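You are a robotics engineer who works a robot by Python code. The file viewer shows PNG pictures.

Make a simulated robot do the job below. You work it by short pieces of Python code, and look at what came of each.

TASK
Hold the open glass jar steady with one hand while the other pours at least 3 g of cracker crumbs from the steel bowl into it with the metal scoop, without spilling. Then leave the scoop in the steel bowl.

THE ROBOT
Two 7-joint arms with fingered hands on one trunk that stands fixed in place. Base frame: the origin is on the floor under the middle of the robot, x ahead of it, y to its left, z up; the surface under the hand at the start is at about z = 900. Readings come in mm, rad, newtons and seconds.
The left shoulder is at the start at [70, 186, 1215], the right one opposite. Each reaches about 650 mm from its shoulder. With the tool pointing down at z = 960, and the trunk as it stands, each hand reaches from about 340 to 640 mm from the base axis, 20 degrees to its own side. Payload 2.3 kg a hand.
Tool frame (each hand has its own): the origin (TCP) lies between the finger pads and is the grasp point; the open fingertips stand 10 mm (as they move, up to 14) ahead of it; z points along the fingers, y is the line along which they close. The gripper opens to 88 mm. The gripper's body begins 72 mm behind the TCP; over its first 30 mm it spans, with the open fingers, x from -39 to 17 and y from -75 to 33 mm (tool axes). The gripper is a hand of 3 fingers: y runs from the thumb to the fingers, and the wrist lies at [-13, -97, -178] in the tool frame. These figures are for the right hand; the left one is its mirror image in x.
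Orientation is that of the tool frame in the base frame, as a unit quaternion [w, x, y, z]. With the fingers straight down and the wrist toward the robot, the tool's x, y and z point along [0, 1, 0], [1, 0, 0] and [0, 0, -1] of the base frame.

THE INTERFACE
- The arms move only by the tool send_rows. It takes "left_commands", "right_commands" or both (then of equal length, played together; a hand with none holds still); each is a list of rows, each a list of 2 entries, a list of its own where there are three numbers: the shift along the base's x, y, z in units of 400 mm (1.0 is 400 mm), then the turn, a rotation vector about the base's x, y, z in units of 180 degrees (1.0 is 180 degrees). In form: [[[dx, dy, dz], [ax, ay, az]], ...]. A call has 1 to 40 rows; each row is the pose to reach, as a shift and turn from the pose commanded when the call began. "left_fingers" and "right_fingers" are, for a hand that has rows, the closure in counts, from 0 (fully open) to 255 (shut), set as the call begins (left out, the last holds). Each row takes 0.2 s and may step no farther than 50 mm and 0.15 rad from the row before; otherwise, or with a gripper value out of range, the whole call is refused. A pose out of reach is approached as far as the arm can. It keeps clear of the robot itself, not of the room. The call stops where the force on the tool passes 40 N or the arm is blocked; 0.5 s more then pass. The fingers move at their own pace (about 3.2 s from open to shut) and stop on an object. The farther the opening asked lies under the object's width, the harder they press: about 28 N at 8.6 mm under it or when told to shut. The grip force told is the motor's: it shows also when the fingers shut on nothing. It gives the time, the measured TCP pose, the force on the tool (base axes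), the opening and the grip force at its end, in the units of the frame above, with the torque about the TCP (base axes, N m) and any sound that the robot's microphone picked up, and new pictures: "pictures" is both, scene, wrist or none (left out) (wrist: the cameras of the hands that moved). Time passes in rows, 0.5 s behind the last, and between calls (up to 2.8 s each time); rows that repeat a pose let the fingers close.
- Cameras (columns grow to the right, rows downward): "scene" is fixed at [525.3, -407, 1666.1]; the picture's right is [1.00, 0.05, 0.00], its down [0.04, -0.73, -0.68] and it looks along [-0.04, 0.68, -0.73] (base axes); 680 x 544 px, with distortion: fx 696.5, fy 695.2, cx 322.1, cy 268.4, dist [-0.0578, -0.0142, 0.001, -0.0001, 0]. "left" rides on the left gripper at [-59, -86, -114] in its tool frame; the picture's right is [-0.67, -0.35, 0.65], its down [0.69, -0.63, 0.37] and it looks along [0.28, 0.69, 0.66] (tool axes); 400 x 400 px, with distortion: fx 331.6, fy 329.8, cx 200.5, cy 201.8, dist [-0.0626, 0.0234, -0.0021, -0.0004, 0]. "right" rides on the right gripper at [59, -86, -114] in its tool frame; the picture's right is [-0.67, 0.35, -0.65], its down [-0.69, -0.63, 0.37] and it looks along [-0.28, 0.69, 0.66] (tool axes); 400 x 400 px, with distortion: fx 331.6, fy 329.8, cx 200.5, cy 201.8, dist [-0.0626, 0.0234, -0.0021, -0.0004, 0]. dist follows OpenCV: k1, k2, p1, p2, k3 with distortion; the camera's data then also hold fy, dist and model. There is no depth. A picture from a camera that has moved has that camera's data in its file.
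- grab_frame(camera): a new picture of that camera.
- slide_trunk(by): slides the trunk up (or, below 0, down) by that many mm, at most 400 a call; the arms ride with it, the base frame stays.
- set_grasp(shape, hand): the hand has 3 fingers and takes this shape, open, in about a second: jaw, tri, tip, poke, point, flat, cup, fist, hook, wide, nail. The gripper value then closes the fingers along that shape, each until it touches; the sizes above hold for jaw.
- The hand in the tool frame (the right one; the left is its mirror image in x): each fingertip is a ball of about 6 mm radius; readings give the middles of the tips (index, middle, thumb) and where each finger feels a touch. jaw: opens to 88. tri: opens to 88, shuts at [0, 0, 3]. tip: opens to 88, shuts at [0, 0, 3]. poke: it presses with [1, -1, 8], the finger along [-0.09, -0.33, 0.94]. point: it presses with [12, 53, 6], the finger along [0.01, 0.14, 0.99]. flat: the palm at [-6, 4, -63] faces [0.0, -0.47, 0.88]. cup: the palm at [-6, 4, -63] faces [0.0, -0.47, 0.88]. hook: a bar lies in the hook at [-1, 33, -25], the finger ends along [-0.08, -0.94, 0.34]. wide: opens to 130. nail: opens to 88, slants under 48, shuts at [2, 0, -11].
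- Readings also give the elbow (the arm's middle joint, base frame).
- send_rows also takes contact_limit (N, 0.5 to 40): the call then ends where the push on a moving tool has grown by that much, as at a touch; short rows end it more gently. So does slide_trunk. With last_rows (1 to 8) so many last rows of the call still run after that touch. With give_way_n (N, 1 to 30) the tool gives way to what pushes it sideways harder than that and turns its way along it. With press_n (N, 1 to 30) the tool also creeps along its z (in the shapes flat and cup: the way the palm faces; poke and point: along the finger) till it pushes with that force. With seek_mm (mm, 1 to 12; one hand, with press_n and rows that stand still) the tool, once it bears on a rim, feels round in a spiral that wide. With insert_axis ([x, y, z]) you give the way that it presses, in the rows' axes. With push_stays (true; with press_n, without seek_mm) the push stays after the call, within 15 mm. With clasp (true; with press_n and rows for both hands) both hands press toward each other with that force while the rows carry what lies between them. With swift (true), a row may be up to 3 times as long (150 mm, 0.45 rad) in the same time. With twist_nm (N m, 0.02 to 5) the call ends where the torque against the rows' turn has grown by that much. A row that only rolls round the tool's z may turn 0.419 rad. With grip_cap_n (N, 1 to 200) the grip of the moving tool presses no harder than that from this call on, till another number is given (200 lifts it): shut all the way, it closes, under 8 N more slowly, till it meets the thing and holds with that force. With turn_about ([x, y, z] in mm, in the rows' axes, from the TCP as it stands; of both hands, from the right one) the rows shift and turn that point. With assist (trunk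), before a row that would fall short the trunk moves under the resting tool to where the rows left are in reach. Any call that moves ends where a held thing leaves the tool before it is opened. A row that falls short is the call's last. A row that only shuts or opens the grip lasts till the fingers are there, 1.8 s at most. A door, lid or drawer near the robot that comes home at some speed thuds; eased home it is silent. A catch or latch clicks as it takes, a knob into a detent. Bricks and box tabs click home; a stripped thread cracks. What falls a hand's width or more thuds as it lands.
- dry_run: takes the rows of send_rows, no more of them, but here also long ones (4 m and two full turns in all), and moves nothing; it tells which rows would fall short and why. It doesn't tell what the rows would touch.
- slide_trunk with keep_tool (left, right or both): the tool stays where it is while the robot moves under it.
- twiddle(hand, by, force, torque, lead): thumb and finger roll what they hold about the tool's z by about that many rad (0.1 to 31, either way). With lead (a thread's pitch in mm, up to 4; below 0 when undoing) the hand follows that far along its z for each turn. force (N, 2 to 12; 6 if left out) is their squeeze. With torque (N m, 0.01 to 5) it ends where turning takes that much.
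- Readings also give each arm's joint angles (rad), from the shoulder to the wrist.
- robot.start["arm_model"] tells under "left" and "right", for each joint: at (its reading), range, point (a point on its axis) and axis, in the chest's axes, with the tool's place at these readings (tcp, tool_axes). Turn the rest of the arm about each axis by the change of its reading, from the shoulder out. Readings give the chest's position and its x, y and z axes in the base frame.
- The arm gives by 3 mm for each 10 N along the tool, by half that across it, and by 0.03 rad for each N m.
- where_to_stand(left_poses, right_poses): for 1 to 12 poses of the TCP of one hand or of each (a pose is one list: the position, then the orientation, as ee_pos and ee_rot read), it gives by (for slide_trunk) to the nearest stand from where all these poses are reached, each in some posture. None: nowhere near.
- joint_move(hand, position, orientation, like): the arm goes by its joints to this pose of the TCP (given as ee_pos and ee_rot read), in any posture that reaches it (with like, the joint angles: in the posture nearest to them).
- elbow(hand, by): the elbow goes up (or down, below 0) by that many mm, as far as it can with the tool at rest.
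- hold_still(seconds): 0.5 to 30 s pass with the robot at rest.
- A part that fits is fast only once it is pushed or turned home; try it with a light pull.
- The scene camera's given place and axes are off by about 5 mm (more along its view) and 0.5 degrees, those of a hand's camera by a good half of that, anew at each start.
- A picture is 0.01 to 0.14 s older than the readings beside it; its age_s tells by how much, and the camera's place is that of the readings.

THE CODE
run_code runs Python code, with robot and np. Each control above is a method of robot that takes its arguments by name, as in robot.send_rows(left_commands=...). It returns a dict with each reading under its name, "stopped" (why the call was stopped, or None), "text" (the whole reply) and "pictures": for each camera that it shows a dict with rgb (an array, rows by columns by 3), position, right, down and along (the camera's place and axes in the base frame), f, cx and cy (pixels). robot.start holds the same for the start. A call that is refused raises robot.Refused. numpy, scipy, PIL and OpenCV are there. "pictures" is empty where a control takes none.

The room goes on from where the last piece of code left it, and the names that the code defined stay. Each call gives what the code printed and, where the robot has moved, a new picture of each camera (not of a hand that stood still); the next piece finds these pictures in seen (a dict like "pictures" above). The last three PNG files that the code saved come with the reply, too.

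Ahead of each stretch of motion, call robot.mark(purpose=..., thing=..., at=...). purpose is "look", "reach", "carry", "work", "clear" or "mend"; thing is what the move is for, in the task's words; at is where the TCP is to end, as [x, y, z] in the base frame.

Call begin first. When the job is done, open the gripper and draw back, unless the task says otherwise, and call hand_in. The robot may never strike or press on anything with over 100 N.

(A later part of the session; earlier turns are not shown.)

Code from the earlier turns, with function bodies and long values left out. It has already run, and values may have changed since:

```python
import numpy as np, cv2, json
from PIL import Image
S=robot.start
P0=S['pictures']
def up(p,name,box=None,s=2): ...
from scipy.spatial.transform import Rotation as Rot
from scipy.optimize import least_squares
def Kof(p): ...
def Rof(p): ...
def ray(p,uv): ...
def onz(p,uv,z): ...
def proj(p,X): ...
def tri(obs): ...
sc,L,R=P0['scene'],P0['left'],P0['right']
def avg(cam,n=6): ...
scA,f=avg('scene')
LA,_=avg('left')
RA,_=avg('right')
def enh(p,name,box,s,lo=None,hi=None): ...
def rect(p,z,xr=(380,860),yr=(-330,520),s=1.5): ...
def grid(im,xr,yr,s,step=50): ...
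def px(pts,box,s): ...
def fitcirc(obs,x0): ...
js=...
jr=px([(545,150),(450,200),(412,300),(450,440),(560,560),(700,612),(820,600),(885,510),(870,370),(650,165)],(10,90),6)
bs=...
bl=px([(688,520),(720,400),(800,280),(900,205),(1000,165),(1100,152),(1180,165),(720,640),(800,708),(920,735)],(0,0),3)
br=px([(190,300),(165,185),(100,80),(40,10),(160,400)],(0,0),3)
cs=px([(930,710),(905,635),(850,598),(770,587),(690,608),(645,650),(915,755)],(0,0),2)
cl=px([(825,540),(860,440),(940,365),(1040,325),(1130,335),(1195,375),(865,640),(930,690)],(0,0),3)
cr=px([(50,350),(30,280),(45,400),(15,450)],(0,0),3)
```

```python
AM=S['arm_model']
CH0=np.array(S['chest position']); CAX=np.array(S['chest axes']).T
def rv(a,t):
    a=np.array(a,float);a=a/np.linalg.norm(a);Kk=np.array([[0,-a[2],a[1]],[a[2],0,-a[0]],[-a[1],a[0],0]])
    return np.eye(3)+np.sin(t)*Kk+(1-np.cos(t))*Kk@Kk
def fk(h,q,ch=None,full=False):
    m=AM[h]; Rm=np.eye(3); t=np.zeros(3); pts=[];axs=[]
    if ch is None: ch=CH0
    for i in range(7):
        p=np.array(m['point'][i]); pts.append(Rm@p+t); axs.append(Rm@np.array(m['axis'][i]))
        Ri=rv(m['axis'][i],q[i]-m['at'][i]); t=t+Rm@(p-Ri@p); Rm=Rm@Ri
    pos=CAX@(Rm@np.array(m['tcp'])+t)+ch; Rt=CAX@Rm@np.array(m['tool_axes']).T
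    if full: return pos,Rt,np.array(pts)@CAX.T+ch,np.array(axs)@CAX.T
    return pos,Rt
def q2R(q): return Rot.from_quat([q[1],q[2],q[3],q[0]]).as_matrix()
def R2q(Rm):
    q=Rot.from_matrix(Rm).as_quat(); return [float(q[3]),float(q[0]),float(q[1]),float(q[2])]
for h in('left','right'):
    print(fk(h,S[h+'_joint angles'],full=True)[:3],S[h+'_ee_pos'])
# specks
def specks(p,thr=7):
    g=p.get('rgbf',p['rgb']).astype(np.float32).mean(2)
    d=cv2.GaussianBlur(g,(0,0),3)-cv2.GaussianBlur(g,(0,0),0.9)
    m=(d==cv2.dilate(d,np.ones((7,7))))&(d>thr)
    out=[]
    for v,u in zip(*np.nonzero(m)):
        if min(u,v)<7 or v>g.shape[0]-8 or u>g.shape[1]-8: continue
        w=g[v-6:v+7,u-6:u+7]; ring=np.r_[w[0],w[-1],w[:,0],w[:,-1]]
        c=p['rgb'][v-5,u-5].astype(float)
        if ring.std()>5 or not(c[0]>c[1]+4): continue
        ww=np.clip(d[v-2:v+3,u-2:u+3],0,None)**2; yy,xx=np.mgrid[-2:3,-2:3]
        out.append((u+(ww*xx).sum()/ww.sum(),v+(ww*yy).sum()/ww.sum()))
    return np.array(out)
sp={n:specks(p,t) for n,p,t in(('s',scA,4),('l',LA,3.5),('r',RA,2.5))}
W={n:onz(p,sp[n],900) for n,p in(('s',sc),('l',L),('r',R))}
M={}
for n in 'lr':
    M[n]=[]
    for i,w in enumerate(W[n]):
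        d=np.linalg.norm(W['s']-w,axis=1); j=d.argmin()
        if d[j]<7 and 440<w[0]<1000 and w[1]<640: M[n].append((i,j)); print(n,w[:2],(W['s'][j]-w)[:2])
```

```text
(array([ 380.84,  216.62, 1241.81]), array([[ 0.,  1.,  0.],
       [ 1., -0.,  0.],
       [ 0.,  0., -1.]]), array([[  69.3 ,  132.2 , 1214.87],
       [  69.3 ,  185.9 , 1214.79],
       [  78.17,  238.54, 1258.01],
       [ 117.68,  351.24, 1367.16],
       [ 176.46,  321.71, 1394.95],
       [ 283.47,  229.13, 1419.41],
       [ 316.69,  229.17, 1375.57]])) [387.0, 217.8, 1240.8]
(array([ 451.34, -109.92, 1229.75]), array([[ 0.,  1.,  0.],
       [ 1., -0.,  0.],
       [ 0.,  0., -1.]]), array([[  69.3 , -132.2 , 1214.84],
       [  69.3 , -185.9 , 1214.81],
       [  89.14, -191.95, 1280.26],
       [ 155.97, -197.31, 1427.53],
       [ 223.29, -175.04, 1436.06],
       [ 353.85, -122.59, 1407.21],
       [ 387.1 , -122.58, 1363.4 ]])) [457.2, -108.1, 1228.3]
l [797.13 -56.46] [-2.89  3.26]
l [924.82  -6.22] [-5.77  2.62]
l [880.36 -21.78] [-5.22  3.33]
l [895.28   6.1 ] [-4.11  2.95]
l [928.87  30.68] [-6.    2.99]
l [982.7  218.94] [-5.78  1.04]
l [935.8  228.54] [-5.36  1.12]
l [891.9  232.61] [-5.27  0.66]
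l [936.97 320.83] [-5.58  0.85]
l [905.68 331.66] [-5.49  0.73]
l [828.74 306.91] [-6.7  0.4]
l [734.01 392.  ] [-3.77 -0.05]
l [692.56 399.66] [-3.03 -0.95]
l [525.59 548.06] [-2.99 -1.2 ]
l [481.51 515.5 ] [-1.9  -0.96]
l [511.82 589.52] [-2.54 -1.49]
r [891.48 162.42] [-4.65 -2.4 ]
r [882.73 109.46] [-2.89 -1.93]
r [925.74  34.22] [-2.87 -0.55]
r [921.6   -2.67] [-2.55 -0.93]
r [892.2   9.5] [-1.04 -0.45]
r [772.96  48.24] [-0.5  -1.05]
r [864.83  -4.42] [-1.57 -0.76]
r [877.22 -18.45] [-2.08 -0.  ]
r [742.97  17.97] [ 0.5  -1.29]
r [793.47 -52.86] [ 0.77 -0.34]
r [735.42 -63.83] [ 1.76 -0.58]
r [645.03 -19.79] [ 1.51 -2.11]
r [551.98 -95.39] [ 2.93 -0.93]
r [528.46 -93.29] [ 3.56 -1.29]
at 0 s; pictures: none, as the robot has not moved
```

```python
def adj(p,x):
    # x: shift (cam axes) and small turn (cam axes)
    q=dict(p); R0=Rof(p); R1=Rot.from_rotvec(x[3:6]).as_matrix()@R0
    q['position']=np.array(p['position'])+R0.T@x[:3]; q['right'],q['down'],q['along']=R1; return q
def circres(p,uv,x): return np.linalg.norm(onz(p,uv,x[2])[:,:2]-x[:2],axis=1)-x[3]
def resBA(x):
    C={'s':adj(sc,x[:6]),'l':adj(L,x[6:12]),'r':adj(R,x[12:18])}; z=x[18]
    r=[x[:3]/[4,4,6],x[3:6]/0.006,x[6:9]/2.2,x[9:12]/0.004,x[12:15]/2.2,x[15:18]/0.004,[(z-900)/2]]
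    for n in 'lr':
        i,j=np.array(M[n]).T
        r.append(((onz(C[n],sp[n][i],z)-onz(C['s'],sp['s'][j],z))[:,:2]/0.6).ravel())
    return np.concatenate(r)
ba=least_squares(resBA,np.r_[np.zeros(18),900]); X=ba.x
print(X[:3],np.degrees(X[3:6]),X[6:9],np.degrees(X[9:12]),X[12:15],np.degrees(X[15:18]),X[18],ba.fun[19:].std())
CAL={'scene':X[:6],'left':X[6:12],'right':X[12:18]}
sc2,L2,R2=adj(scA,CAL['scene']),adj(LA,CAL['left']),adj(RA,CAL['right'])
J,f=fitcirc([(sc2,js),(R2,jr)],[628,-59,1063,49]);print(J,f)
B,f=fitcirc([(sc2,bs),(L2,bl),(R2,br)],[577,127,1030,127]);print(B,f)
Cc,f=fitcirc([(sc2,cs),(L2,cl),(R2,cr)],[577,127,950,90]);print(Cc,f)
def circ(c,n=90):
    a=np.linspace(0,2*np.pi,n); return np.c_[c[0]+c[3]*np.cos(a),c[1]+c[3]*np.sin(a),np.full(n,c[2])]
def overlay(p,sets,name,box=None,s=2,gain=1):
    im=p['rgb']; 
    if box is None: box=(0,0,im.shape[1],im.shape[0])
    im=cv2.resize(im[box[1]:box[3],box[0]:box[2]],None,fx=s,fy=s,interpolation=cv2.INTER_CUBIC)
    im=np.clip(im.astype(float)*gain,0,255).astype(np.uint8)
    cols=[(255,0,0),(0,255,0),(0,128,255),(255,255,0),(255,0,255),(0,255,255)]
    for k,X in enumerate(sets):
        X=np.array(X,float).reshape(-1,3); c=(X-p['position'])@Rof(p).T
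        X=X[(c[:,2]>5)&(np.hypot(c[:,0],c[:,1])<1.1*c[:,2])]
        if not len(X): continue
        for u in proj(p,X):
            v=(u-box[:2]+0.5)*s-0.5; cv2.circle(im,(int(round(v[0])),int(round(v[1]))),2,cols[k%6],-1)
    Image.fromarray(im).save(name)
overlay(sc2,[circ(B),circ(J),circ(Cc),circ([J[0],J[1],900,J[3]])],'s.png',(270,190,520,544),4)
overlay(L2,[circ(B),circ(J),circ(Cc)],'l.png',(180,0,400,330),4)
overlay(R2,[circ(B),circ(J),circ(Cc),circ([J[0],J[1],900,J[3]])],'r.png',(0,0,200,260),4)
```

```text
[-4.37 -1.96 -3.5 ] [ 0.08 -0.17 -0.11] [ 0.97  1.21 -0.47] [ 0.08 -0.04 -0.06] [ 0.55 -1.42  2.4 ] [ 0.16 -0.07  0.39] 900.5973537725444 0.7936262088027677
[ 628.    -59.73 1064.64   48.24] [ 0.2  -0.05  0.04 -0.28 -1.08  0.29  1.27  0.27 -0.05 -0.09 -0.54  0.48
  0.62  0.68  0.12 -0.6  -1.72  0.5   0.71  0.04 -0.82]
[ 577.67  129.38 1025.85  128.54] [-0.76 -3.08 -0.07 -0.39 -2.26 -2.16 -1.02  0.91  1.46 -1.39 -2.83 -0.71
 -3.15  0.39  0.2  -0.36 -0.02  0.21  1.06  1.81  3.44 -0.37  0.1   2.34
  7.1  -0.45]
[584.01 130.16 945.84  93.99] [-1.1   2.32  0.54 -3.81 -1.25  2.45 -2.64  0.77  0.89 -0.26  1.09 -1.18
 -1.   -1.99  2.64  0.69  0.92  0.87  0.06]
at 0 s; pictures: s.png, l.png, r.png
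```

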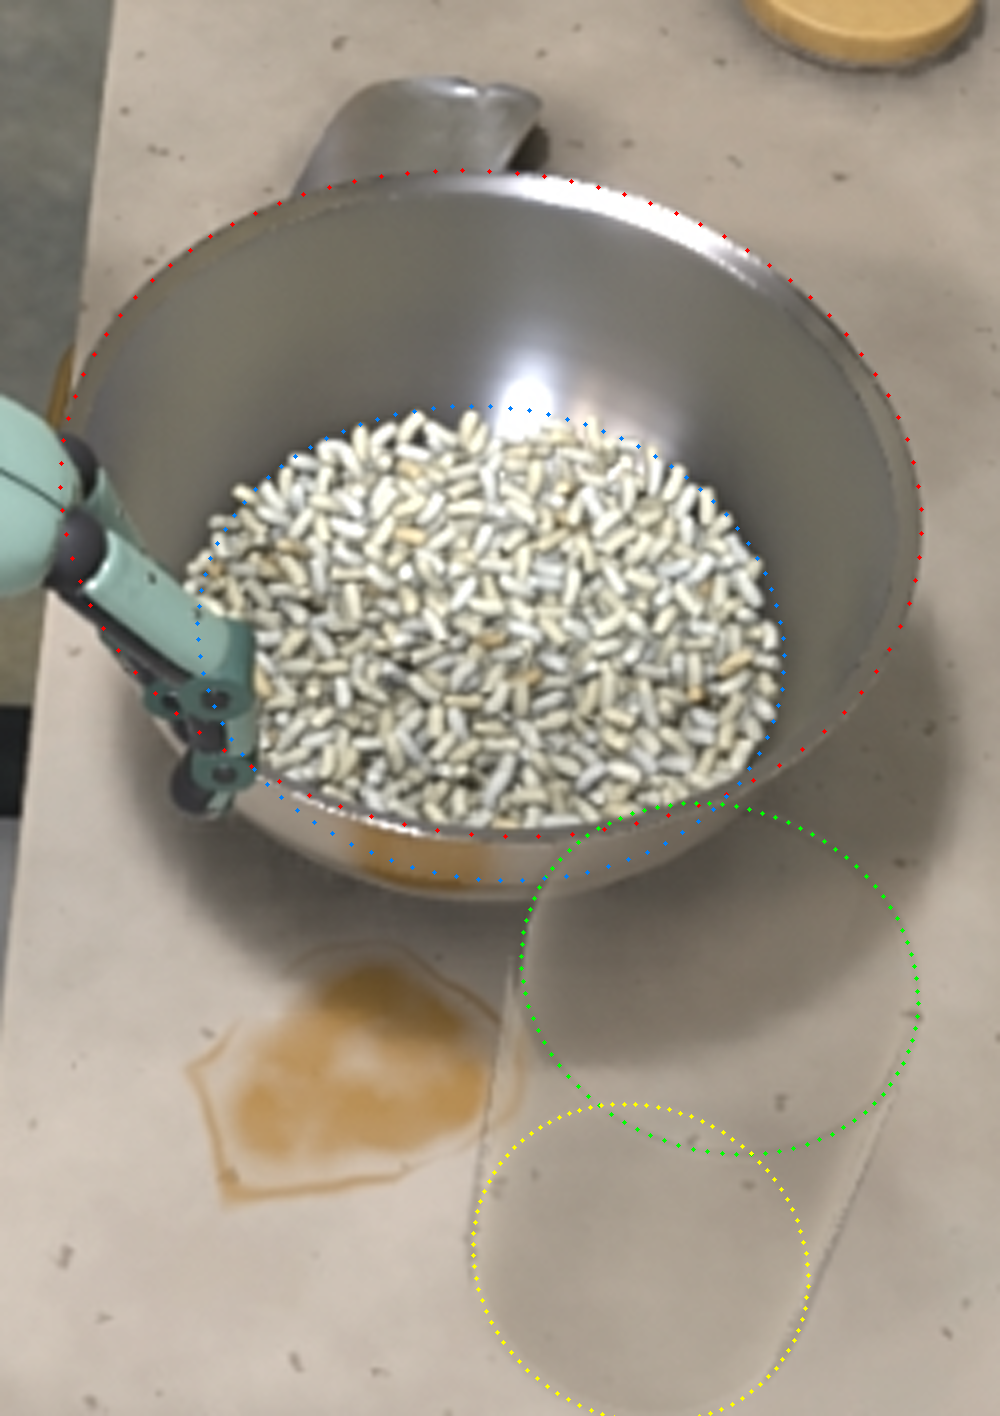

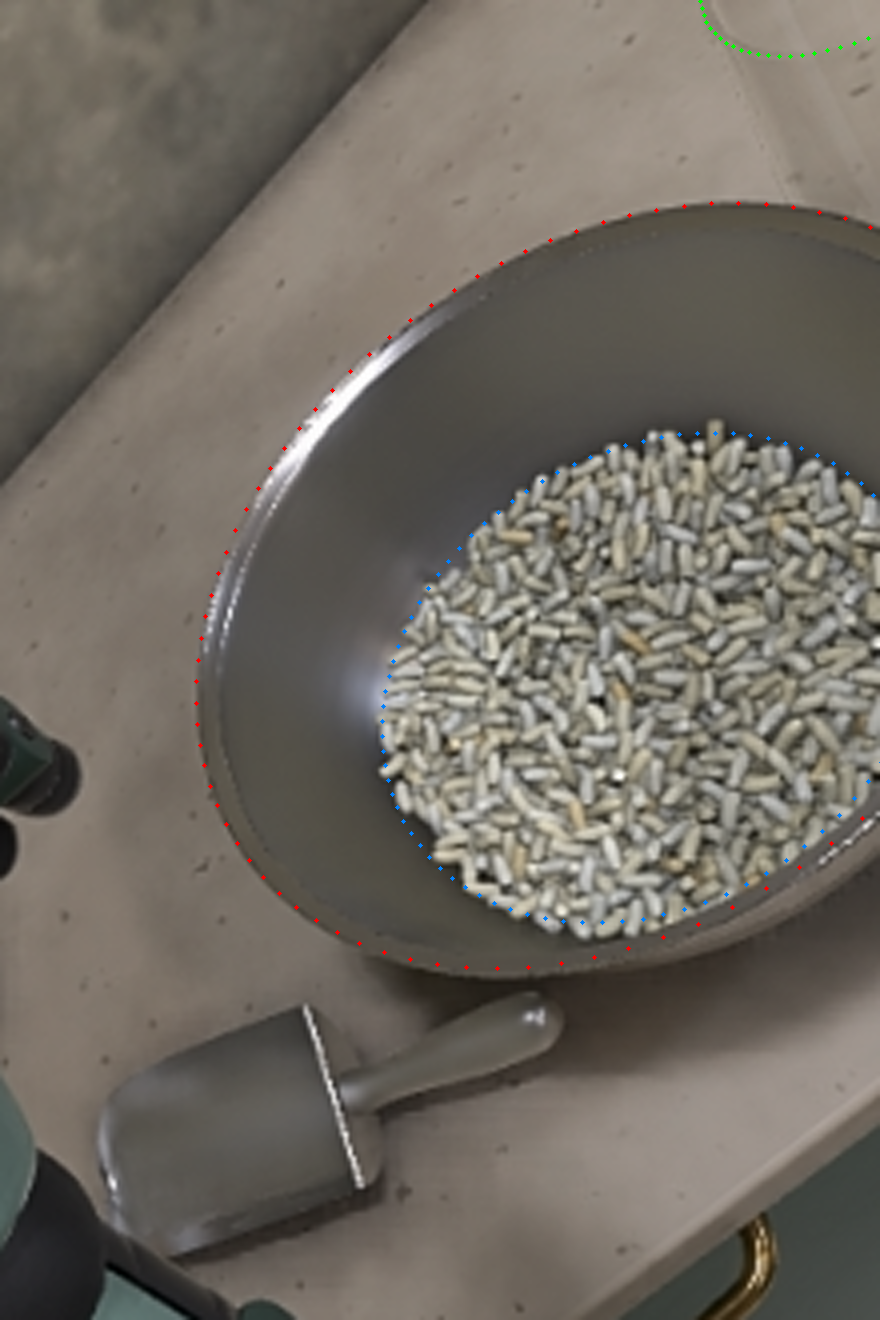

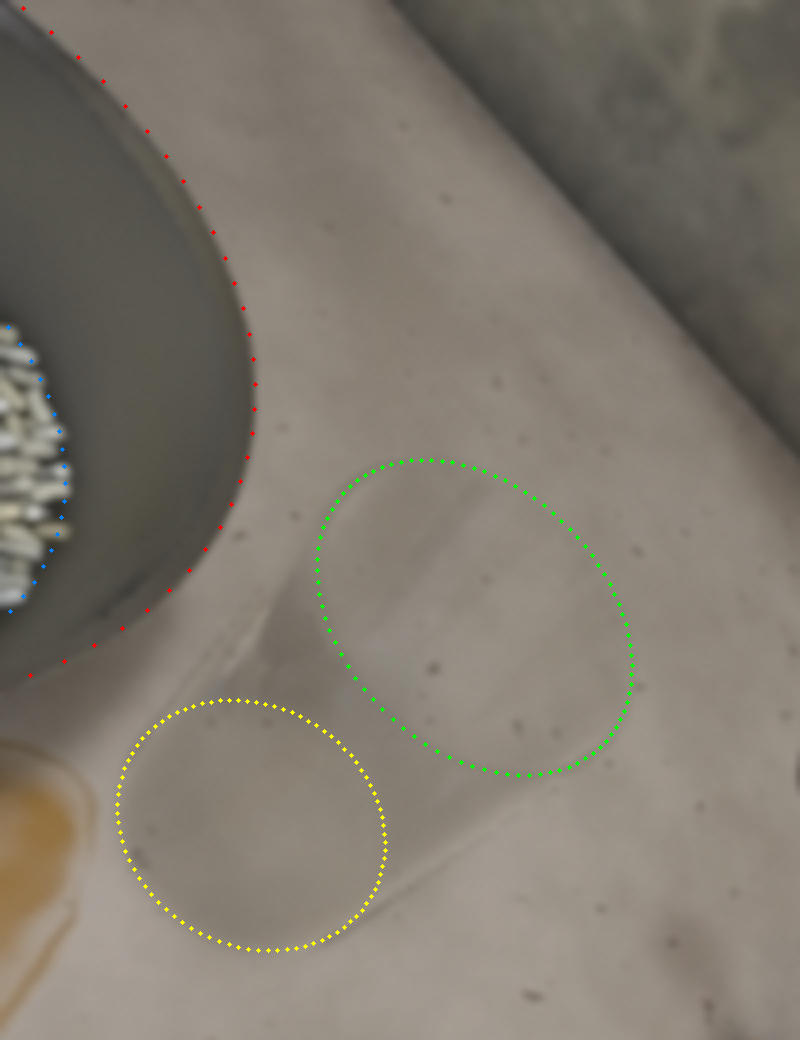

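```python
bs=px([(924,520),(460,170),(200,245),(75,420),(500,843),(700,815),(850,712),(300,803),(800,290),(650,203)],(270,190),4)
bl=px([(196,690),(530,978),(360,947),(260,870),(250,500),(430,310),(730,202),(870,226)],(180,0),4)
br=px([(255,390),(190,180),(100,75),(15,5),(205,552),(125,632),(35,683)],(0,0),4)
B,f=fitcirc([(sc2,bs),(L2,bl),(R2,br)],[577,127,1030,127]);print(B,f)
xr,yr=(480,680),(30,230)
best=[];zs=np.arange(925,970,1.)
for z in zs:
    a=rect(sc2,z,xr,yr,1).astype(np.float32).mean(2);b=rect(L2,z,xr,yr,1).astype(np.float32).mean(2)
    a-=cv2.GaussianBlur(a,(0,0),5);b-=cv2.GaussianBlur(b,(0,0),5);G=lambda x:cv2.GaussianBlur(x,(0,0),10)
    best.append(G(a*b)/np.sqrt(G(a*a)*G(b*b)+1e-6))
best=np.array(best);print(zs[best.argmax(0)][20:190:20,20:190:20]);print(best.max(0)[20:190:20,20:190:20])
bx=(185,220)
for n,uv in dict(c1=(570,250),c2=(683,615),hend=(1085,265),hball=(1030,282),neckA=(700,372),neckB=(720,458),tip=(165,590),sideA=(300,355),sideB=(310,752)).items():
    u=px([uv],bx,8)[0]; print(n,[onz(L2,u,z)[:2] for z in (910,920,930,940)])
for n,uv in dict(notch=(725,205),a=(600,168),b=(400,185),c=(250,340),d=(160,520),e=(905,255),f=(800,445)).items():
    u=px([uv],(330,195),12)[0]; print(n,[onz(sc2,u,z)[:2] for z in (910,920,930,940)])
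```

```text
[ 578.42  129.43 1023.85  129.75] [-0.66  1.    0.07 -2.34 -0.17  0.46 -0.93  1.41 -0.75  0.4  -0.14  1.87
 -0.02 -1.53  0.79 -1.63  0.41  0.1  -0.79  2.39  1.26 -0.69 -0.93 -0.29
  0.7 ]
[[963. 949. 948. 945. 947. 947. 947. 948. 949.]
 [950. 962. 944. 944. 943. 942. 944. 948. 956.]
 [968. 945. 942. 940. 940. 942. 943. 946. 938.]
 [948. 936. 935. 934. 934. 933. 934. 937. 937.]
 [940. 937. 933. 933. 933. 933. 934. 937. 939.]
 [940. 936. 934. 932. 933. 933. 934. 937. 957.]
 [941. 938. 935. 935. 935. 935. 935. 936. 967.]
 [941. 940. 938. 937. 937. 936. 930. 933. 943.]
 [941. 941. 941. 941. 937. 949. 925. 930. 943.]]
[[0.33 0.28 0.26 0.41 0.43 0.54 0.57 0.48 0.23]
 [0.25 0.22 0.26 0.44 0.42 0.37 0.41 0.31 0.36]
 [0.31 0.31 0.28 0.3  0.34 0.33 0.39 0.28 0.2 ]
 [0.24 0.39 0.47 0.46 0.48 0.5  0.38 0.41 0.21]
 [0.41 0.44 0.4  0.52 0.5  0.63 0.41 0.27 0.14]
 [0.64 0.26 0.42 0.37 0.35 0.48 0.39 0.28 0.11]
 [0.63 0.26 0.51 0.39 0.31 0.43 0.39 0.13 0.24]
 [0.67 0.44 0.44 0.4  0.52 0.44 0.2  0.1  0.11]
 [0.43 0.36 0.33 0.25 0.3  0.22 0.13 0.11 0.01]]
c1 [array([590.9 , 306.78]), array([584.38, 303.46]), array([577.85, 300.14]), array([571.32, 296.83])]
c2 [array([514.51, 326.62]), array([509.71, 322.85]), array([504.9 , 319.09]), array([500.1 , 315.32])]
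hend [array([517.02, 227.6 ]), array([512.16, 226.07]), array([507.3 , 224.53]), array([502.44, 223.  ])]
hball [array([521.27, 237.13]), array([516.31, 235.38]), array([511.35, 233.63]), array([506.4 , 231.89])]
neckA [array([550.69, 297.89]), array([545.07, 294.78]), array([539.45, 291.66]), array([533.83, 288.54])]
neckB [array([534.16, 303.9 ]), array([528.92, 300.65]), array([523.67, 297.39]), array([518.42, 294.14])]
tip [array([594.63, 426.82]), array([588.02, 420.8 ]), array([581.41, 414.78]), array([574.8 , 408.75])]
sideA [array([616.69, 371.61]), array([609.59, 366.83]), array([602.48, 362.05]), array([595.37, 357.28])]
sideB [array([542.43, 411.17]), array([537. , 405.5]), array([531.56, 399.83]), array([526.13, 394.16])]
notch [array([588.18, 425.65]), array([587.29, 414.68]), array([586.41, 403.71]), array([585.53, 392.74])]
a [array([571.44, 432.14]), array([570.77, 421.08]), array([570.11, 410.03]), array([569.44, 398.97])]
b [array([544.52, 427.29]), array([544.21, 416.29]), array([543.9, 405.3]), array([543.59, 394.31])]
c [array([525.07, 395.85]), array([525.02, 385.27]), array([524.97, 374.69]), array([524.91, 364.12])]
d [array([514.26, 361.38]), array([514.34, 351.25]), array([514.43, 341.13]), array([514.52, 331.  ])]
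e [array([612.06, 417.07]), array([610.86, 406.21]), array([609.67, 395.35]), array([608.47, 384.49])]
f [array([597.25, 379.76]), array([596.25, 369.39]), array([595.25, 359.02]), array([594.24, 348.65])]
at 0 s; pictures: none, as the robot has not moved
```

```python
D=np.radians
def Rz(a): return rv([0,0,1],D(a))
def Ry(a): return rv([0,1,0],D(a))
def Rx(a): return rv([1,0,0],D(a))
T0=np.array([[1,0,0],[0,-1,0],[0,0,-1.]])   # tool in scoop frame, no lean
def toolin(lean,tilt=0): return Ry(tilt)@Rx(-lean)@T0
def RS(head,pitch,roll=0): return Rz(head)@Ry(pitch)@Rx(roll)
def ik(h,pos,Rt,q0,ch=None,it=60,wmid=0.0):
    q=np.array(q0,float); rg=np.array(AM[h]['range'])
    for k in range(it):
        p,Rm,pts,ax=fk(h,q,ch,True)
        e=np.r_[(pos-p)/300,Rot.from_matrix(Rt@Rm.T).as_rotvec()]
        Jm=np.r_[np.cross(ax,p-pts).T/300,ax.T]
        Ji=Jm.T@np.linalg.inv(Jm@Jm.T+1e-3*np.eye(6)); dq=Ji@e
        if wmid and k<it-10:
            u=(q-rg.mean(1))/(rg[:,1]-rg[:,0])*2; dq+=(np.eye(7)-Ji@Jm)@(-wmid*u**3)
        elif np.abs(e).max()<2e-4: break
        q=np.clip(q+dq/max(1,np.abs(dq).max()/0.3),rg[:,0],rg[:,1])
    return q,np.linalg.norm(e[:3])*300+np.linalg.norm(e[3:])*100,pts[3]
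JC=np.array([628.5,-59.3]); BC=np.array([578.5,129.5,1024.])
lip=np.array([138,0,-17.])
qn=[1.2,0.6,0,1.2,0,0,0]
for lean in (0,15,25):
    print('lean',lean)
    Tg=toolin(lean)
    print(' grasp',*ik('left',np.array([533,283,917.]),RS(73,0)@Tg,qn,wmid=.3))
    for hd in (20,0,-20,-40):
        u=Rz(hd)[:,0]
        for nm,lp,pt in (('in',BC-47*u+[0,0,-101],54),('out',BC+90*u+[0,0,-63],0),('jar0',np.r_[JC,1085],-10),('jar1',np.r_[JC,1050],55)):
            Rs=RS(hd,pt); p=lp-Rs@lip
            q,e,el=ik('left',p,Rs@Tg,qn,wmid=.3)
            print(' ',hd,nm,p.round(),q,round(e,1),el.round())
def Rjar(head,down):
    z=Rz(head)@Ry(down)@[1,0,0]; y=Rz(head)@[0,-1,0]; return np.c_[np.cross(y,z),y,z]
for hd in (40,55,70,85):
    for dn in (0,15):
        q,e,el=ik('right',np.r_[JC,985],Rjar(hd,dn),qn,wmid=.3); print(hd,dn,q,round(e,1),el.round())
```

```text
lean 0
 grasp [ 1.6   0.64  0.71  0.89 -0.5  -0.37 -0.62] 0.014800738206492494 [ 261.75  311.19 1203.26]
  20 in [ 471.   90. 1045.] [ 1.47  0.15  0.95  0.14  0.04 -1.87 -0.86] 76.8 [ 294.  229. 1197.]
  20 out [533. 113. 978.] [ 1.47  0.1   0.93  0.12 -0.29 -1.22 -1.39] 5.1 [ 297.  206. 1191.]
  20 jar0 [ 498. -107. 1078.] [ 1.83 -0.24  1.08  0.61 -0.78 -0.84 -0.59] 0.0 [ 282.  111. 1261.]
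  20 jar1 [ 567.  -82. 1173.] [ 1.78 -0.03  0.96  0.4   0.19 -1.54 -0.49] 170.9 [ 293.  134. 1230.]
  0 in [ 464.  130. 1045.] [ 1.46  0.1   0.88  0.03 -0.03 -2.01 -1.08] 104.3 [ 296.  216. 1195.]
  0 out [530. 130. 978.] [ 1.55  0.27  1.05  0.45 -0.4  -1.27 -1.63] 36.6 [ 297.  200. 1182.]
  0 jar0 [ 490.  -59. 1078.] [ 1.82 -0.06  1.12  0.68 -0.57 -1.   -1.13] 0.0 [ 292.  151. 1261.]
  0 jar1 [ 563.  -59. 1173.] [ 1.76 -0.06  0.92  0.33  0.18 -1.84 -0.64] 215.1 [ 292.  128. 1222.]
  -20 in [ 471.  169. 1045.] [ 1.63  0.2   0.78  0.45 -0.16 -1.87 -1.35] 136.7 [ 298.  192. 1188.]
  -20 out [533. 146. 978.] [ 1.53  0.24  1.09  0.35 -0.43 -1.53 -1.93] 75.3 [ 297.  191. 1181.]
  -20 jar0 [ 498.  -12. 1078.] [ 1.68 -0.18  1.07  0.09 -0.37 -1.53 -1.71] 17.0 [ 295.  152. 1245.]
  -20 jar1 [ 567.  -37. 1173.] [ 1.74 -0.16  0.9   0.18  0.11 -2.01 -0.86] 250.7 [ 293.  158. 1260.]
  -40 in [ 491.  203. 1045.] [ 1.64  0.1   0.66  0.37 -0.27 -1.88 -1.66] 167.4 [ 297.  175. 1186.]
  -40 out [542. 160. 978.] [ 1.55  0.21  1.08  0.33 -0.48 -1.69 -2.2 ] 111.5 [ 297.  185. 1184.]
  -40 jar0 [ 522.   30. 1078.] [ 1.76  0.07  1.13  0.48 -0.42 -1.54 -1.98] 60.6 [ 296.  152. 1234.]
  -40 jar1 [ 579.  -17. 1173.] [ 1.68 -0.23  0.76  0.03  0.06 -2.01 -1.01] 280.5 [ 293.  141. 1247.]
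lean 15
 grasp [ 1.4   0.9   1.11  1.13 -0.72 -0.1  -0.73] 0.043133530688948166 [ 224.3   351.53 1177.27]
  20 in [ 471.   90. 1045.] [ 1.47  0.32  1.02  0.37  0.12 -1.63 -0.88] 45.5 [ 292.  211. 1162.]
  20 out [533. 113. 978.] [ 1.43  0.26  1.05  0.29 -0.1  -1.14 -1.59] 0.1 [ 292.  226. 1172.]
  20 jar0 [ 498. -107. 1078.] [ 1.83  0.02  1.11  1.04 -0.77 -0.45 -0.64] 0.1 [ 293.  170. 1264.]
  20 jar1 [ 567.  -82. 1173.] [ 1.65 -0.14  1.06  0.03  0.19 -1.55 -0.47] 129.0 [ 297.  162. 1237.]
  0 in [ 464.  130. 1045.] [ 1.41  0.19  0.99  0.08  0.06 -2.01 -1.04] 90.8 [ 291.  239. 1185.]
  0 out [530. 130. 978.] [ 1.39  0.22  1.25  0.11 -0.3  -1.51 -1.82] 48.1 [ 289.  245. 1179.]
  0 jar0 [ 490.  -59. 1078.] [ 1.74  0.12  1.21  0.84 -0.4  -0.87 -1.36] 0.0 [ 297.  192. 1245.]
  0 jar1 [ 563.  -59. 1173.] [ 1.72  0.01  1.04  0.37  0.2  -1.67 -0.64] 179.8 [ 294.  139. 1220.]
  -20 in [ 471.  169. 1045.] [ 1.59  0.33  0.88  0.49 -0.08 -1.88 -1.26] 128.8 [ 295.  217. 1183.]
  -20 out [533. 146. 978.] [ 1.47  0.37  1.24  0.44 -0.35 -1.57 -1.96] 94.0 [ 294.  216. 1175.]
  -20 jar0 [ 498.  -12. 1078.] [ 1.62 -0.08  1.16  0.11 -0.22 -1.57 -1.81] 27.3 [ 299.  176. 1229.]
  -20 jar1 [ 567.  -37. 1173.] [ 1.71 -0.03  0.98  0.33  0.18 -1.86 -0.77] 225.8 [ 293.  134. 1216.]
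  -40 in [ 491.  203. 1045.] [ 1.56  0.22  0.79  0.33 -0.15 -1.88 -1.5 ] 179.1 [ 295.  195. 1174.]
  -40 out [542. 160. 978.] [ 1.45  0.14  1.22  0.03 -0.42 -1.97 -2.26] 143.4 [ 294.  228. 1190.]
  -40 jar0 [ 522.   30. 1078.] [ 1.66  0.13  1.28  0.43 -0.33 -1.7  -2.01] 90.7 [ 298.  161. 1220.]
  -40 jar1 [ 579.  -17. 1173.] [ 1.64 -0.15  0.9   0.05  0.13 -2.01 -0.9 ] 266.7 [ 297.  159. 1237.]
lean 25
 grasp [ 1.64  0.69  0.34  1.18 -1.28  0.55  0.32] 0.026170550530705078 [ 251.73  325.51 1205.05]
  20 in [ 471.   90. 1045.] [ 1.41  0.34  1.04  0.34  0.22 -1.57 -0.92] 25.3 [ 288.  216. 1151.]
  20 out [533. 113. 978.] [ 1.35  0.28  1.1   0.21  0.07 -1.21 -1.75] 1.6 [ 287.  230. 1155.]
  20 jar0 [ 498. -107. 1078.] [ 1.73  0.15  1.21  1.17 -0.72 -0.29 -0.83] 0.0 [ 297.  199. 1243.]
  20 jar1 [ 567.  -82. 1173.] [ 1.62 -0.12  1.14  0.05  0.18 -1.41 -0.5 ] 99.9 [ 298.  167. 1231.]
  0 in [ 464.  130. 1045.] [ 1.38  0.26  1.05  0.11  0.12 -1.99 -1.03] 80.8 [ 286.  253. 1177.]
  0 out [530. 130. 978.] [ 1.36  0.37  1.38  0.33 -0.26 -1.44 -1.85] 56.6 [ 290.  217. 1156.]
  0 jar0 [ 490.  -59. 1078.] [ 1.65  0.19  1.28  0.84 -0.26 -0.87 -1.55] 0.0 [ 298.  208. 1225.]
  0 jar1 [ 563.  -59. 1173.] [ 1.69  0.05  1.11  0.39  0.2  -1.55 -0.65] 154.4 [ 296.  147. 1217.]
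  -20 in [ 471.  169. 1045.] [ 1.41  0.24  0.99  0.11  0.03 -2.01 -1.21] 127.8 [ 289.  248. 1186.]
  -20 out [533. 146. 978.] [ 1.37  0.22  1.36  0.03 -0.31 -1.85 -2.04] 111.0 [ 287.  245. 1172.]
  -20 jar0 [ 498.  -12. 1078.] [ 1.58  0.07  1.32  0.33 -0.22 -1.51 -1.84] 36.6 [ 296.  148. 1203.]
  -20 jar1 [ 567.  -37. 1173.] [ 1.67  0.02  1.04  0.33  0.21 -1.86 -0.75] 211.7 [ 295.  141. 1210.]
  -40 in [ 491.  203. 1045.] [ 1.52  0.29  0.87  0.33 -0.08 -1.87 -1.41] 180.6 [ 293.  209. 1166.]
  -40 out [542. 160. 978.] [ 1.44  0.32  1.31  0.33 -0.35 -1.87 -2.12] 159.8 [ 294.  206. 1170.]
  -40 jar0 [ 522.   30. 1078.] [ 1.59  0.14  1.36  0.38 -0.27 -1.8  -2.01] 108.6 [ 298.  163. 1209.]
  -40 jar1 [ 579.  -17. 1173.] [ 1.61 -0.11  0.98  0.06  0.17 -2.01 -0.85] 255.4 [ 298.  169. 1230.]
40 0 [ 1.04 -0.11  0.96  0.21 -0.66  0.69  1.18] 0.7 [ 257. -141. 1089.]
40 15 [ 1.28  0.13  1.03  0.82 -0.23  0.74  0.54] 0.1 [ 286. -196. 1137.]
55 0 [ 1.03 -0.07  0.97  0.06 -1.35  0.6   1.83] 14.5 [ 269. -179. 1100.]
55 15 [ 1.27  0.2   1.03  0.71 -0.82  0.44  1.02] 0.0 [ 283. -212. 1135.]
70 0 [ 1.08  0.08  1.41  0.15  0.83 -0.71 -0.88] 41.2 [ 270. -214. 1107.]
70 15 [ 1.17  0.03  0.96  0.09  0.97 -0.56 -0.71] 18.8 [ 281. -203. 1128.]
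85 0 [ 1.12  0.11  1.36  0.09  0.56 -0.94 -0.6 ] 72.1 [ 274. -221. 1117.]
85 15 [ 1.2   0.11  1.23  0.09  0.43 -0.81 -0.53] 50.8 [ 282. -220. 1134.]
at 0 s; pictures: none, as the robot has not moved
```

```python
def seg(a,b,ra,rb,n):
    t=np.linspace(0,1,n)[:,None]; return np.c_[np.array(a)*(1-t)+np.array(b)*t,ra*(1-t)+rb*t]
def hand(h,op):
    o=op/2+6; k=op/88
    ax=np.array([0,.607,.794]); e1=np.array([1.,0,0]); e2=np.cross(ax,e1); w=np.array([-13,-97,-178.])
    G={}
    G['wrist']=np.r_[[np.r_[w,28]],[np.r_[w+30*ax,30]]]
    G['flange']=np.array([np.r_[w+d*ax+26*(np.cos(a)*e1+np.sin(a)*e2),13] for d in(48,62) for a in np.linspace(0,2*np.pi,12,endpoint=False)])
    G['palm']=np.concatenate([seg([x-6,-42,-106],[x*.8+1,14,-76],19,15,5) for x in(-16,2)])
    tz=3 if op<95 else 3-(op-95)*.4
    G['fing']=np.concatenate([np.r_[seg([x0,24,-68],[x1,22+26*k,-36],9,9,4),seg([x1,22+26*k,-36],[x2,o,tz],9,6.5,5)] for x0,x1,x2 in((10,8,5),(-14,-12,-9))])
    G['thumb']=np.r_[seg([2,-33,-78],[1,-24-20*k,-40],15,11,4),seg([1,-24-20*k,-40],[0,-o,tz],9,6.5,5)]
    G['cam']=np.r_[[[62,-94,-122,20]],seg([55,-92,-122],[15,-75,-125],8,8,4)]
    if h=='left':
        for v in G.values(): v[:,0]*=-1
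    return G
def place(G,p,Rt):
    A=np.concatenate(list(G.values())) if isinstance(G,dict) else G
    return np.c_[A[:,:3]@Rt.T+p,A[:,3]]
def drawsph(p,Sps,name,s=2):
    im=cv2.resize(p['rgb'],None,fx=s,fy=s,interpolation=cv2.INTER_CUBIC)
    for k,Sp in enumerate(Sps):
      for x in Sp:
        d=(x[:3]-p['position'])@p['along']
        if d<20: continue
        u=(proj(p,x[:3])+.5)*s; cv2.circle(im,(int(u[0]),int(u[1])),max(1,int(x[3]*p['f']/d*s)),[(255,0,0),(0,0,255),(0,255,0)][k%3],1)
    Image.fromarray(im).save(name)
drawsph(sc2,[place(hand(h,88),np.array(S[h+'_ee_pos']),q2R(S[h+'_ee_rot'])) for h in('left','right')],'s.png')
```

```text
at 0 s; pictures: s.png
```

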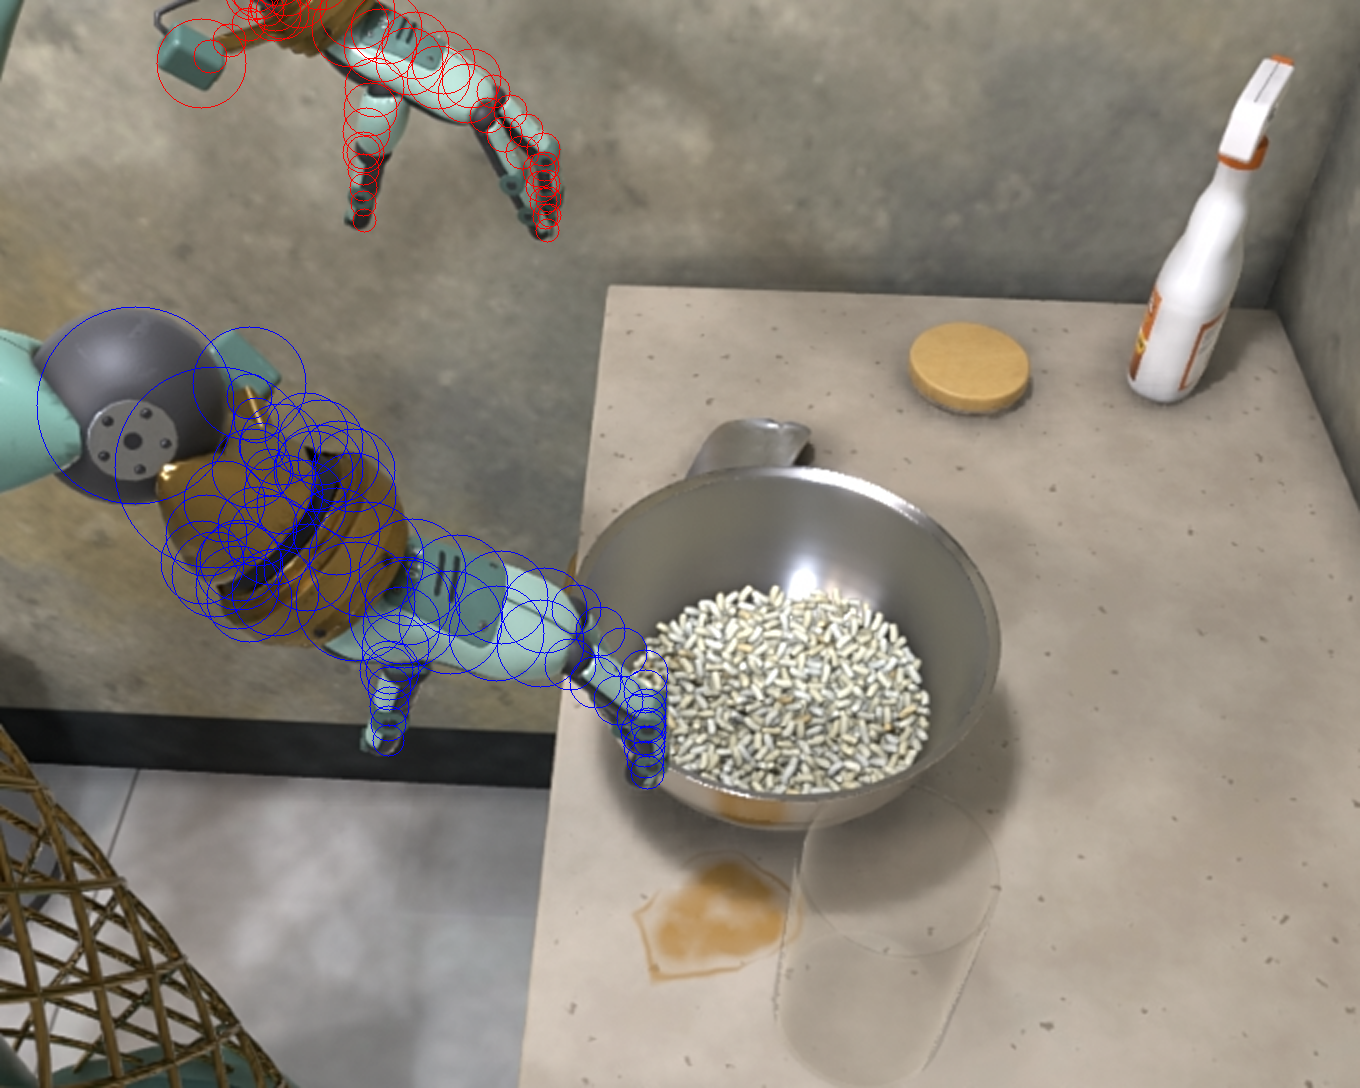

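```python
_hand=hand
def hand(h,op):
    G=_hand(h,op); sg=-1 if h=='left' else 1
    ax=np.array([0,.607,.794]); e1=np.array([1.,0,0]); e2=np.cross(ax,e1); w=np.array([-13*sg,-97,-178.])
    G['flange']=np.array([np.r_[w+d*ax+r*(np.cos(a)*e1+np.sin(a)*e2),12] for d,r in((50,24),(68,24)) for a in np.linspace(0,2*np.pi,12,endpoint=False)])
    G['cam']=np.r_[[[63,-97,-125,20],[68,-110,-142,14]],seg([55,-92,-122],[15,-75,-125],8,8,4)]*[sg,1,1,1]
    return G
def d_bowl(A):
    v=A[:,:3]-BC; r=np.hypot(v[:,0],v[:,1])
    rim=np.hypot(r-126,v[:,2])-4.5
    sh=np.where(v[:,2]<0,np.abs(np.linalg.norm(v,axis=1)-123)-1.5,1e3)
    return (np.minimum(rim,sh)-A[:,3]).min()
def d_jar(A):
    r=np.hypot(*(A[:,:2]-JC).T); return (np.hypot(r-48.5,np.clip(A[:,2]-1063,0,None))-2-A[:,3]).min()
def d_tab(A): return (np.hypot(np.clip(432-A[:,0],0,None),np.clip(A[:,2]-900.5,0,None))-A[:,3]).min()
def d_ss(A,Bb): return (np.linalg.norm(A[:,None,:3]-Bb[None,:,:3],axis=2)-A[:,None,3]-Bb[None,:,3]).min()
def toolin(lean,tilt=0): return Rx(-lean)@T0@Ry(tilt)
SH={'left':np.array([75,186,1215.]),'right':np.array([75,-186,1215.])}
def wr(h,p,Rt): return p+Rt@np.array([13 if h=='left' else -13,-97,-178.])
HL=hand('left',20); HR=hand('right',100)
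print(toolin(25,20)@[13,-97,-178])
for lean in (20,28):
  for tilt in (0,10,20,30):
    Rt=RS(73,0)@toolin(lean,tilt); p=np.array([531,281,919.]); G=hand('left',34)
    print(lean,tilt,'bowl',round(d_bowl(place(G,p,Rt))),'tab',{k:round(d_tab(place(v,p,Rt))) for k,v in G.items()},'reach',np.linalg.norm(wr('left',p,Rt)-SH['left']).round())
for hd in (35,45,55):
  for dn,z in ((5,965),(10,960),(15,955),(15,970),(20,950)):
    Rt=Rjar(hd,dn);p=np.r_[JC,z];A=place(hand('right',130),p,Rt)
    print(hd,dn,z,'bowl',round(d_bowl(A)),'tab',round(d_tab(A)),'reach',np.linalg.norm(wr('right',p,Rt)-SH['right']).round(),'cam',place(HR['cam'],p,Rt)[0])
RtR=Rjar(48,15);pR=np.r_[JC,965];AR=np.r_[place(HR,pR,RtR),seg(wr('right',pR,RtR),[265,-190,1090],30,42,6)]
for lean,roll in ((25,0),(25,12)):
  for tilt in (0,20):
    for hd in (35,45,55,65):
      o=[]
      for pt,z in((0,1082),(20,1070),(35,1060),(50,1050)):
        Rs=RS(hd,pt,-roll); Rt=Rs@toolin(lean,tilt); p=np.r_[JC,z]-Rs@lip
        A=np.r_[place(HL,p,Rt),seg(wr('left',p,Rt),[270,110,1200],30,42,6)]
        o.append((round(np.linalg.norm(wr('left',p,Rt)-SH['left'])),round(d_ss(A,AR))))
      print(lean,roll,tilt,hd,o)
```

```text
[-48.66 160.48 114.63]
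20 0 bowl 20 tab {'wrist': 108, 'flange': 84, 'palm': 80, 'fing': 17, 'thumb': 1, 'cam': 93} reach 385.0
20 10 bowl 12 tab {'wrist': 109, 'flange': 85, 'palm': 78, 'fing': 16, 'thumb': 1, 'cam': 83} reach 367.0
20 20 bowl 4 tab {'wrist': 106, 'flange': 81, 'palm': 75, 'fing': 16, 'thumb': 1, 'cam': 70} reach 355.0
20 30 bowl -2 tab {'wrist': 99, 'flange': 74, 'palm': 69, 'fing': 15, 'thumb': 2, 'cam': 55} reach 349.0
28 0 bowl 23 tab {'wrist': 92, 'flange': 69, 'palm': 73, 'fing': 20, 'thumb': -1, 'cam': 81} reach 384.0
28 10 bowl 18 tab {'wrist': 94, 'flange': 70, 'palm': 73, 'fing': 19, 'thumb': -1, 'cam': 72} reach 366.0
28 20 bowl 10 tab {'wrist': 92, 'flange': 68, 'palm': 69, 'fing': 19, 'thumb': -1, 'cam': 60} reach 354.0
28 30 bowl 3 tab {'wrist': 86, 'flange': 61, 'palm': 63, 'fing': 18, 'thumb': -1, 'cam': 46} reach 350.0
35 5 965 bowl 18 tab 26 reach 442.0 cam [ 475.36  -48.12 1038.65   20.  ]
35 10 960 bowl 19 tab 33 reach 437.0 cam [ 480.99  -44.18 1043.75   20.  ]
35 15 955 bowl 21 tab 39 reach 434.0 cam [ 487.31  -39.74 1048.21   20.  ]
35 15 970 bowl 15 tab 54 reach 426.0 cam [ 487.31  -39.74 1063.21   20.  ]
35 20 950 bowl 23 tab 38 reach 431.0 cam [ 494.29  -34.86 1051.95   20.  ]
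45 5 965 bowl 27 tab 26 reach 441.0 cam [ 475.74  -74.88 1038.65   20.  ]
45 10 960 bowl 28 tab 33 reach 436.0 cam [ 480.6   -70.02 1043.75   20.  ]
45 15 955 bowl 30 tab 39 reach 432.0 cam [ 486.06  -64.56 1048.21   20.  ]
45 15 970 bowl 24 tab 54 reach 424.0 cam [ 486.06  -64.56 1063.21   20.  ]
45 20 950 bowl 31 tab 38 reach 429.0 cam [ 492.09  -58.53 1051.95   20.  ]
55 5 965 bowl 37 tab 26 reach 448.0 cam [ 480.77 -101.17 1038.65   20.  ]
55 10 960 bowl 38 tab 33 reach 443.0 cam [ 484.71  -95.54 1043.75   20.  ]
55 15 955 bowl 40 tab 39 reach 439.0 cam [ 489.14  -89.21 1048.21   20.  ]
55 15 970 bowl 35 tab 54 reach 431.0 cam [ 489.14  -89.21 1063.21   20.  ]
55 20 950 bowl 41 tab 38 reach 435.0 cam [ 494.03  -82.23 1051.95   20.  ]
25 0 0 35 [(402, 39), (431, 61), (459, 79), (490, 98)]
25 0 0 45 [(412, 55), (429, 76), (447, 91), (470, 105)]
25 0 0 55 [(431, 73), (434, 90), (442, 102), (454, 113)]
25 0 0 65 [(457, 84), (447, 101), (443, 110), (444, 118)]
25 0 20 35 [(379, 39), (404, 61), (433, 79), (467, 98)]
25 0 20 45 [(406, 44), (416, 77), (432, 90), (455, 105)]
25 0 20 55 [(439, 49), (436, 94), (439, 104), (449, 113)]
25 0 20 65 [(478, 75), (462, 111), (454, 117), (449, 123)]
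25 12 0 35 [(381, 30), (402, 57), (425, 76), (453, 95)]
25 12 0 45 [(389, 44), (400, 67), (415, 85), (434, 101)]
25 12 0 55 [(407, 47), (407, 75), (412, 91), (421, 104)]
25 12 0 65 [(434, 53), (423, 74), (419, 86), (417, 95)]
25 12 20 35 [(359, 30), (375, 58), (398, 76), (429, 95)]
25 12 20 45 [(384, 19), (388, 72), (400, 87), (419, 102)]
25 12 20 55 [(417, 20), (411, 86), (411, 98), (417, 110)]
25 12 20 65 [(457, 47), (441, 96), (431, 107), (424, 117)]
at 0 s; pictures: none, as the robot has not moved
```

```python
from scipy.spatial.transform import Slerp, RotationSpline
from scipy.interpolate import CubicSpline, PchipInterpolator
last=S
CMD={h:(np.array(S[h+'_ee_pos']),q2R(S[h+'_ee_rot'])) for h in('left','right')}
def pose(h,r=None):
    r=r or last; return np.array(r[h+'_ee_pos']),q2R(r[h+'_ee_rot'])
def rows(h,path):
    p0,R0=CMD[h]
    return [[((p-p0)/400).tolist(),(Rot.from_matrix(Rm@R0.T).as_rotvec()/np.pi).tolist()] for p,Rm in path]
def ease(n,a=0.25,b=0.25):
    t=(np.arange(n)+.5)/n; v=np.minimum(1,np.minimum(t/max(a,1e-6),(1-t)/max(b,1e-6))); s=np.cumsum(v); return s/s[-1]
def spline(keys,n,a=.25,b=.25,ts=None):
    Pp=np.array([k[0] for k in keys]); Rr=Rot.from_matrix([k[1] for k in keys])
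    if ts is None:
        d=np.hypot(np.linalg.norm(np.diff(Pp,axis=0),axis=1),250*(Rr[1:]*Rr[:-1].inv()).magnitude())+1e-6
        ts=np.r_[0,np.cumsum(d)]/d.sum()
    s=np.clip(ease(n,a,b),0,ts[-1])
    cp=CubicSpline(ts,Pp,bc_type='natural'); cr=CubicSpline(ts,(Rr*Rr[0].inv()).as_rotvec(),bc_type='natural')
    return [(cp(x),(Rot.from_rotvec(cr(x))*Rr[0]).as_matrix()) for x in s]
def chk(h,path,op):
    G=hand(h,op); A=[place(G,*k) for k in path]; pp=[CMD[h]]+list(path)
    st=max(np.linalg.norm(a[0]-b[0]) for a,b in zip(pp,pp[1:])); sr=max(Rot.from_matrix(a[1]@b[1].T).magnitude() for a,b in zip(pp,pp[1:]))
    print(h,'bowl %.0f jar %.0f tab %.0f step %.0f %.3f reach %.0f'%(min(map(d_bowl,A)),min(map(d_jar,A)),min(map(d_tab,A)),st,sr,max(np.linalg.norm(wr(h,*k)-SH[h]) for k in path)))
def args(left,right):
    a={}
    if left is not None: a['left_commands']=rows('left',left)
    if right is not None: a['right_commands']=rows('right',right)
    return a
def dry(left=None,right=None): print(robot.dry_run(**args(left,right))['text'])
def go(left=None,right=None,**kw):
    global last
    last=robot.send_rows(**args(left,right),**kw)
    for h,pth in(('left',left),('right',right)):
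        if pth is not None: CMD[h]=pose(h) if last['stopped'] else pth[-1]
    print(last['text']); return last
Rg=RS(73,0)@toolin(25,8); pg=np.array([531,281,919.])
pathL=spline([CMD['left'],(pg-150*Rg[:,2]+[0,5,0],RS(76,0)@toolin(20,6)),(pg-70*Rg[:,2]+[0,5,0],Rg)],18)
RJ=Rjar(42,15); pJ=np.r_[JC,975]
pathR=spline([CMD['right'],(pJ-115*RJ[:,2],RJ)],18)
chk('left',pathL,60); chk('right',pathR,130)
print(min(d_ss(place(HL,*a),place(HR,*b)) for a,b in zip(pathL,pathR)))
dry(pathL,pathR)
seqL=[(pg,Rg),(pg+[-20,30,150],Rg)]
Tg=toolin(25,8)
u=Rz(45)[:,0]
for lp,Rs in ((BC+[0,0,0],RS(45,40)),(BC-47*u+[0,0,-101],RS(45,54)),(BC+79*u+[0,0,-79],RS(45,20)),(BC+79*u+[0,0,60],RS(45,-10)),(np.r_[JC,1090],RS(50,-5,-8)),(np.r_[JC,1070],RS(53,20,-10)),(np.r_[JC,1050],RS(56,50,-10))):
    seqL.append((lp-Rs@lip,Rs@Tg))
dry(pathL+seqL,pathR+[(pJ,RJ)]*len(seqL))
```

```text
left bowl 11 jar 285 tab 57 step 23 0.047 reach 319
right bowl 99 jar 71 tab 90 step 18 0.112 reach 348
171.14702335229885
every row is in reach
left fingertips at the last pose, as now bent (base frame): [[540.0, 267.0, 1000.0], [545.0, 280.0, 1002.0], [455.0, 298.0, 960.0]]
right fingertips at the last pose, as now bent (base frame): [[579.0, -170.0, 1010.0], [578.0, -172.0, 996.0], [511.0, -97.0, 1005.0]]
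left hand would fall short: row 25, 26 (row 25: the arm would meet the other arm; short by 34.0 mm and 0.017 rad; another posture of the arm reaches the last pose; with assist the robot looks for a place from which the rows are in reach)
left fingertips at the last pose, as now bent (base frame): [[626.0, -130.0, 1187.0], [631.0, -122.0, 1177.0], [535.0, -117.0, 1148.0]]
right fingertips at the last pose, as now bent (base frame): [[661.0, -95.0, 980.0], [660.0, -98.0, 966.0], [594.0, -23.0, 975.0]]
at 0 s; pictures: scene
```

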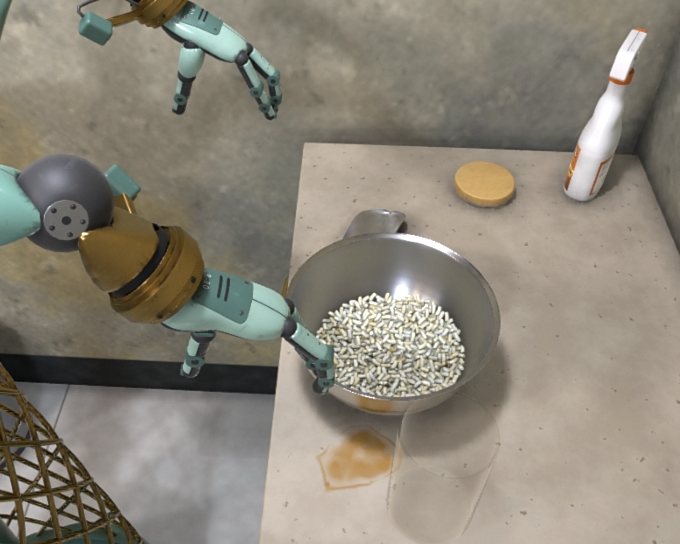

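```python
def test(RJ,pJ,jar,Tg=Tg):
    pR=spline([CMD['right'],(pJ-115*RJ[:,2],RJ)],18)
    sq=seqL[:6]+[(np.r_[JC,z]-RS(*a)@lip,RS(*a)@Tg) for z,a in jar]
    t=robot.dry_run(**args(pathL+sq,pR+[(pJ,RJ)]*len(sq)))['text']
    return [l for l in t.split('\n') if 'fingertips' not in l]
jars={'a':[(1090,(50,-5,-8)),(1070,(53,20,-10)),(1050,(56,50,-10)),(1050,(60,60,-10))],
      'b':[(1090,(35,0,0)),(1080,(42,15,-3)),(1068,(48,28,-6)),(1050,(56,50,-10)),(1050,(60,60,-10))],
      'c':[(1090,(25,0,0)),(1080,(32,15,-3)),(1068,(42,28,-8)),(1050,(56,50,-10)),(1050,(60,60,-10))],
      'd':[(1110,(35,0,0)),(1090,(42,15,-3)),(1075,(48,28,-6)),(1050,(56,50,-10)),(1050,(60,60,-10))]}
for hd,dn,z in ((42,15,975),(52,15,970),(48,10,962),(56,18,965)):
    for k,j in jars.items(): print(hd,dn,z,k,test(Rjar(hd,dn),np.r_[JC,z],j))
```

```text
42 15 975 a ['left hand would fall short: row 25, 26 (row 25: the arm would meet the other arm; short by 34.0 mm and 0.017 rad; another posture of the arm reaches the last pose; with assist the robot looks for a place from which the rows are in reach)']
42 15 975 b ['every row is in reach']
42 15 975 c ['every row is in reach']
42 15 975 d ['every row is in reach']
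52 15 970 a ['every row is in reach']
52 15 970 b ['every row is in reach']
52 15 970 c ['every row is in reach']
52 15 970 d ['every row is in reach']
48 10 962 a ['every row is in reach']
48 10 962 b ['every row is in reach']
48 10 962 c ['every row is in reach']
48 10 962 d ['every row is in reach']
56 18 965 a ['every row is in reach']
56 18 965 b ['every row is in reach']
56 18 965 c ['every row is in reach']
56 18 965 d ['every row is in reach']
at 0 s; pictures: scene
```

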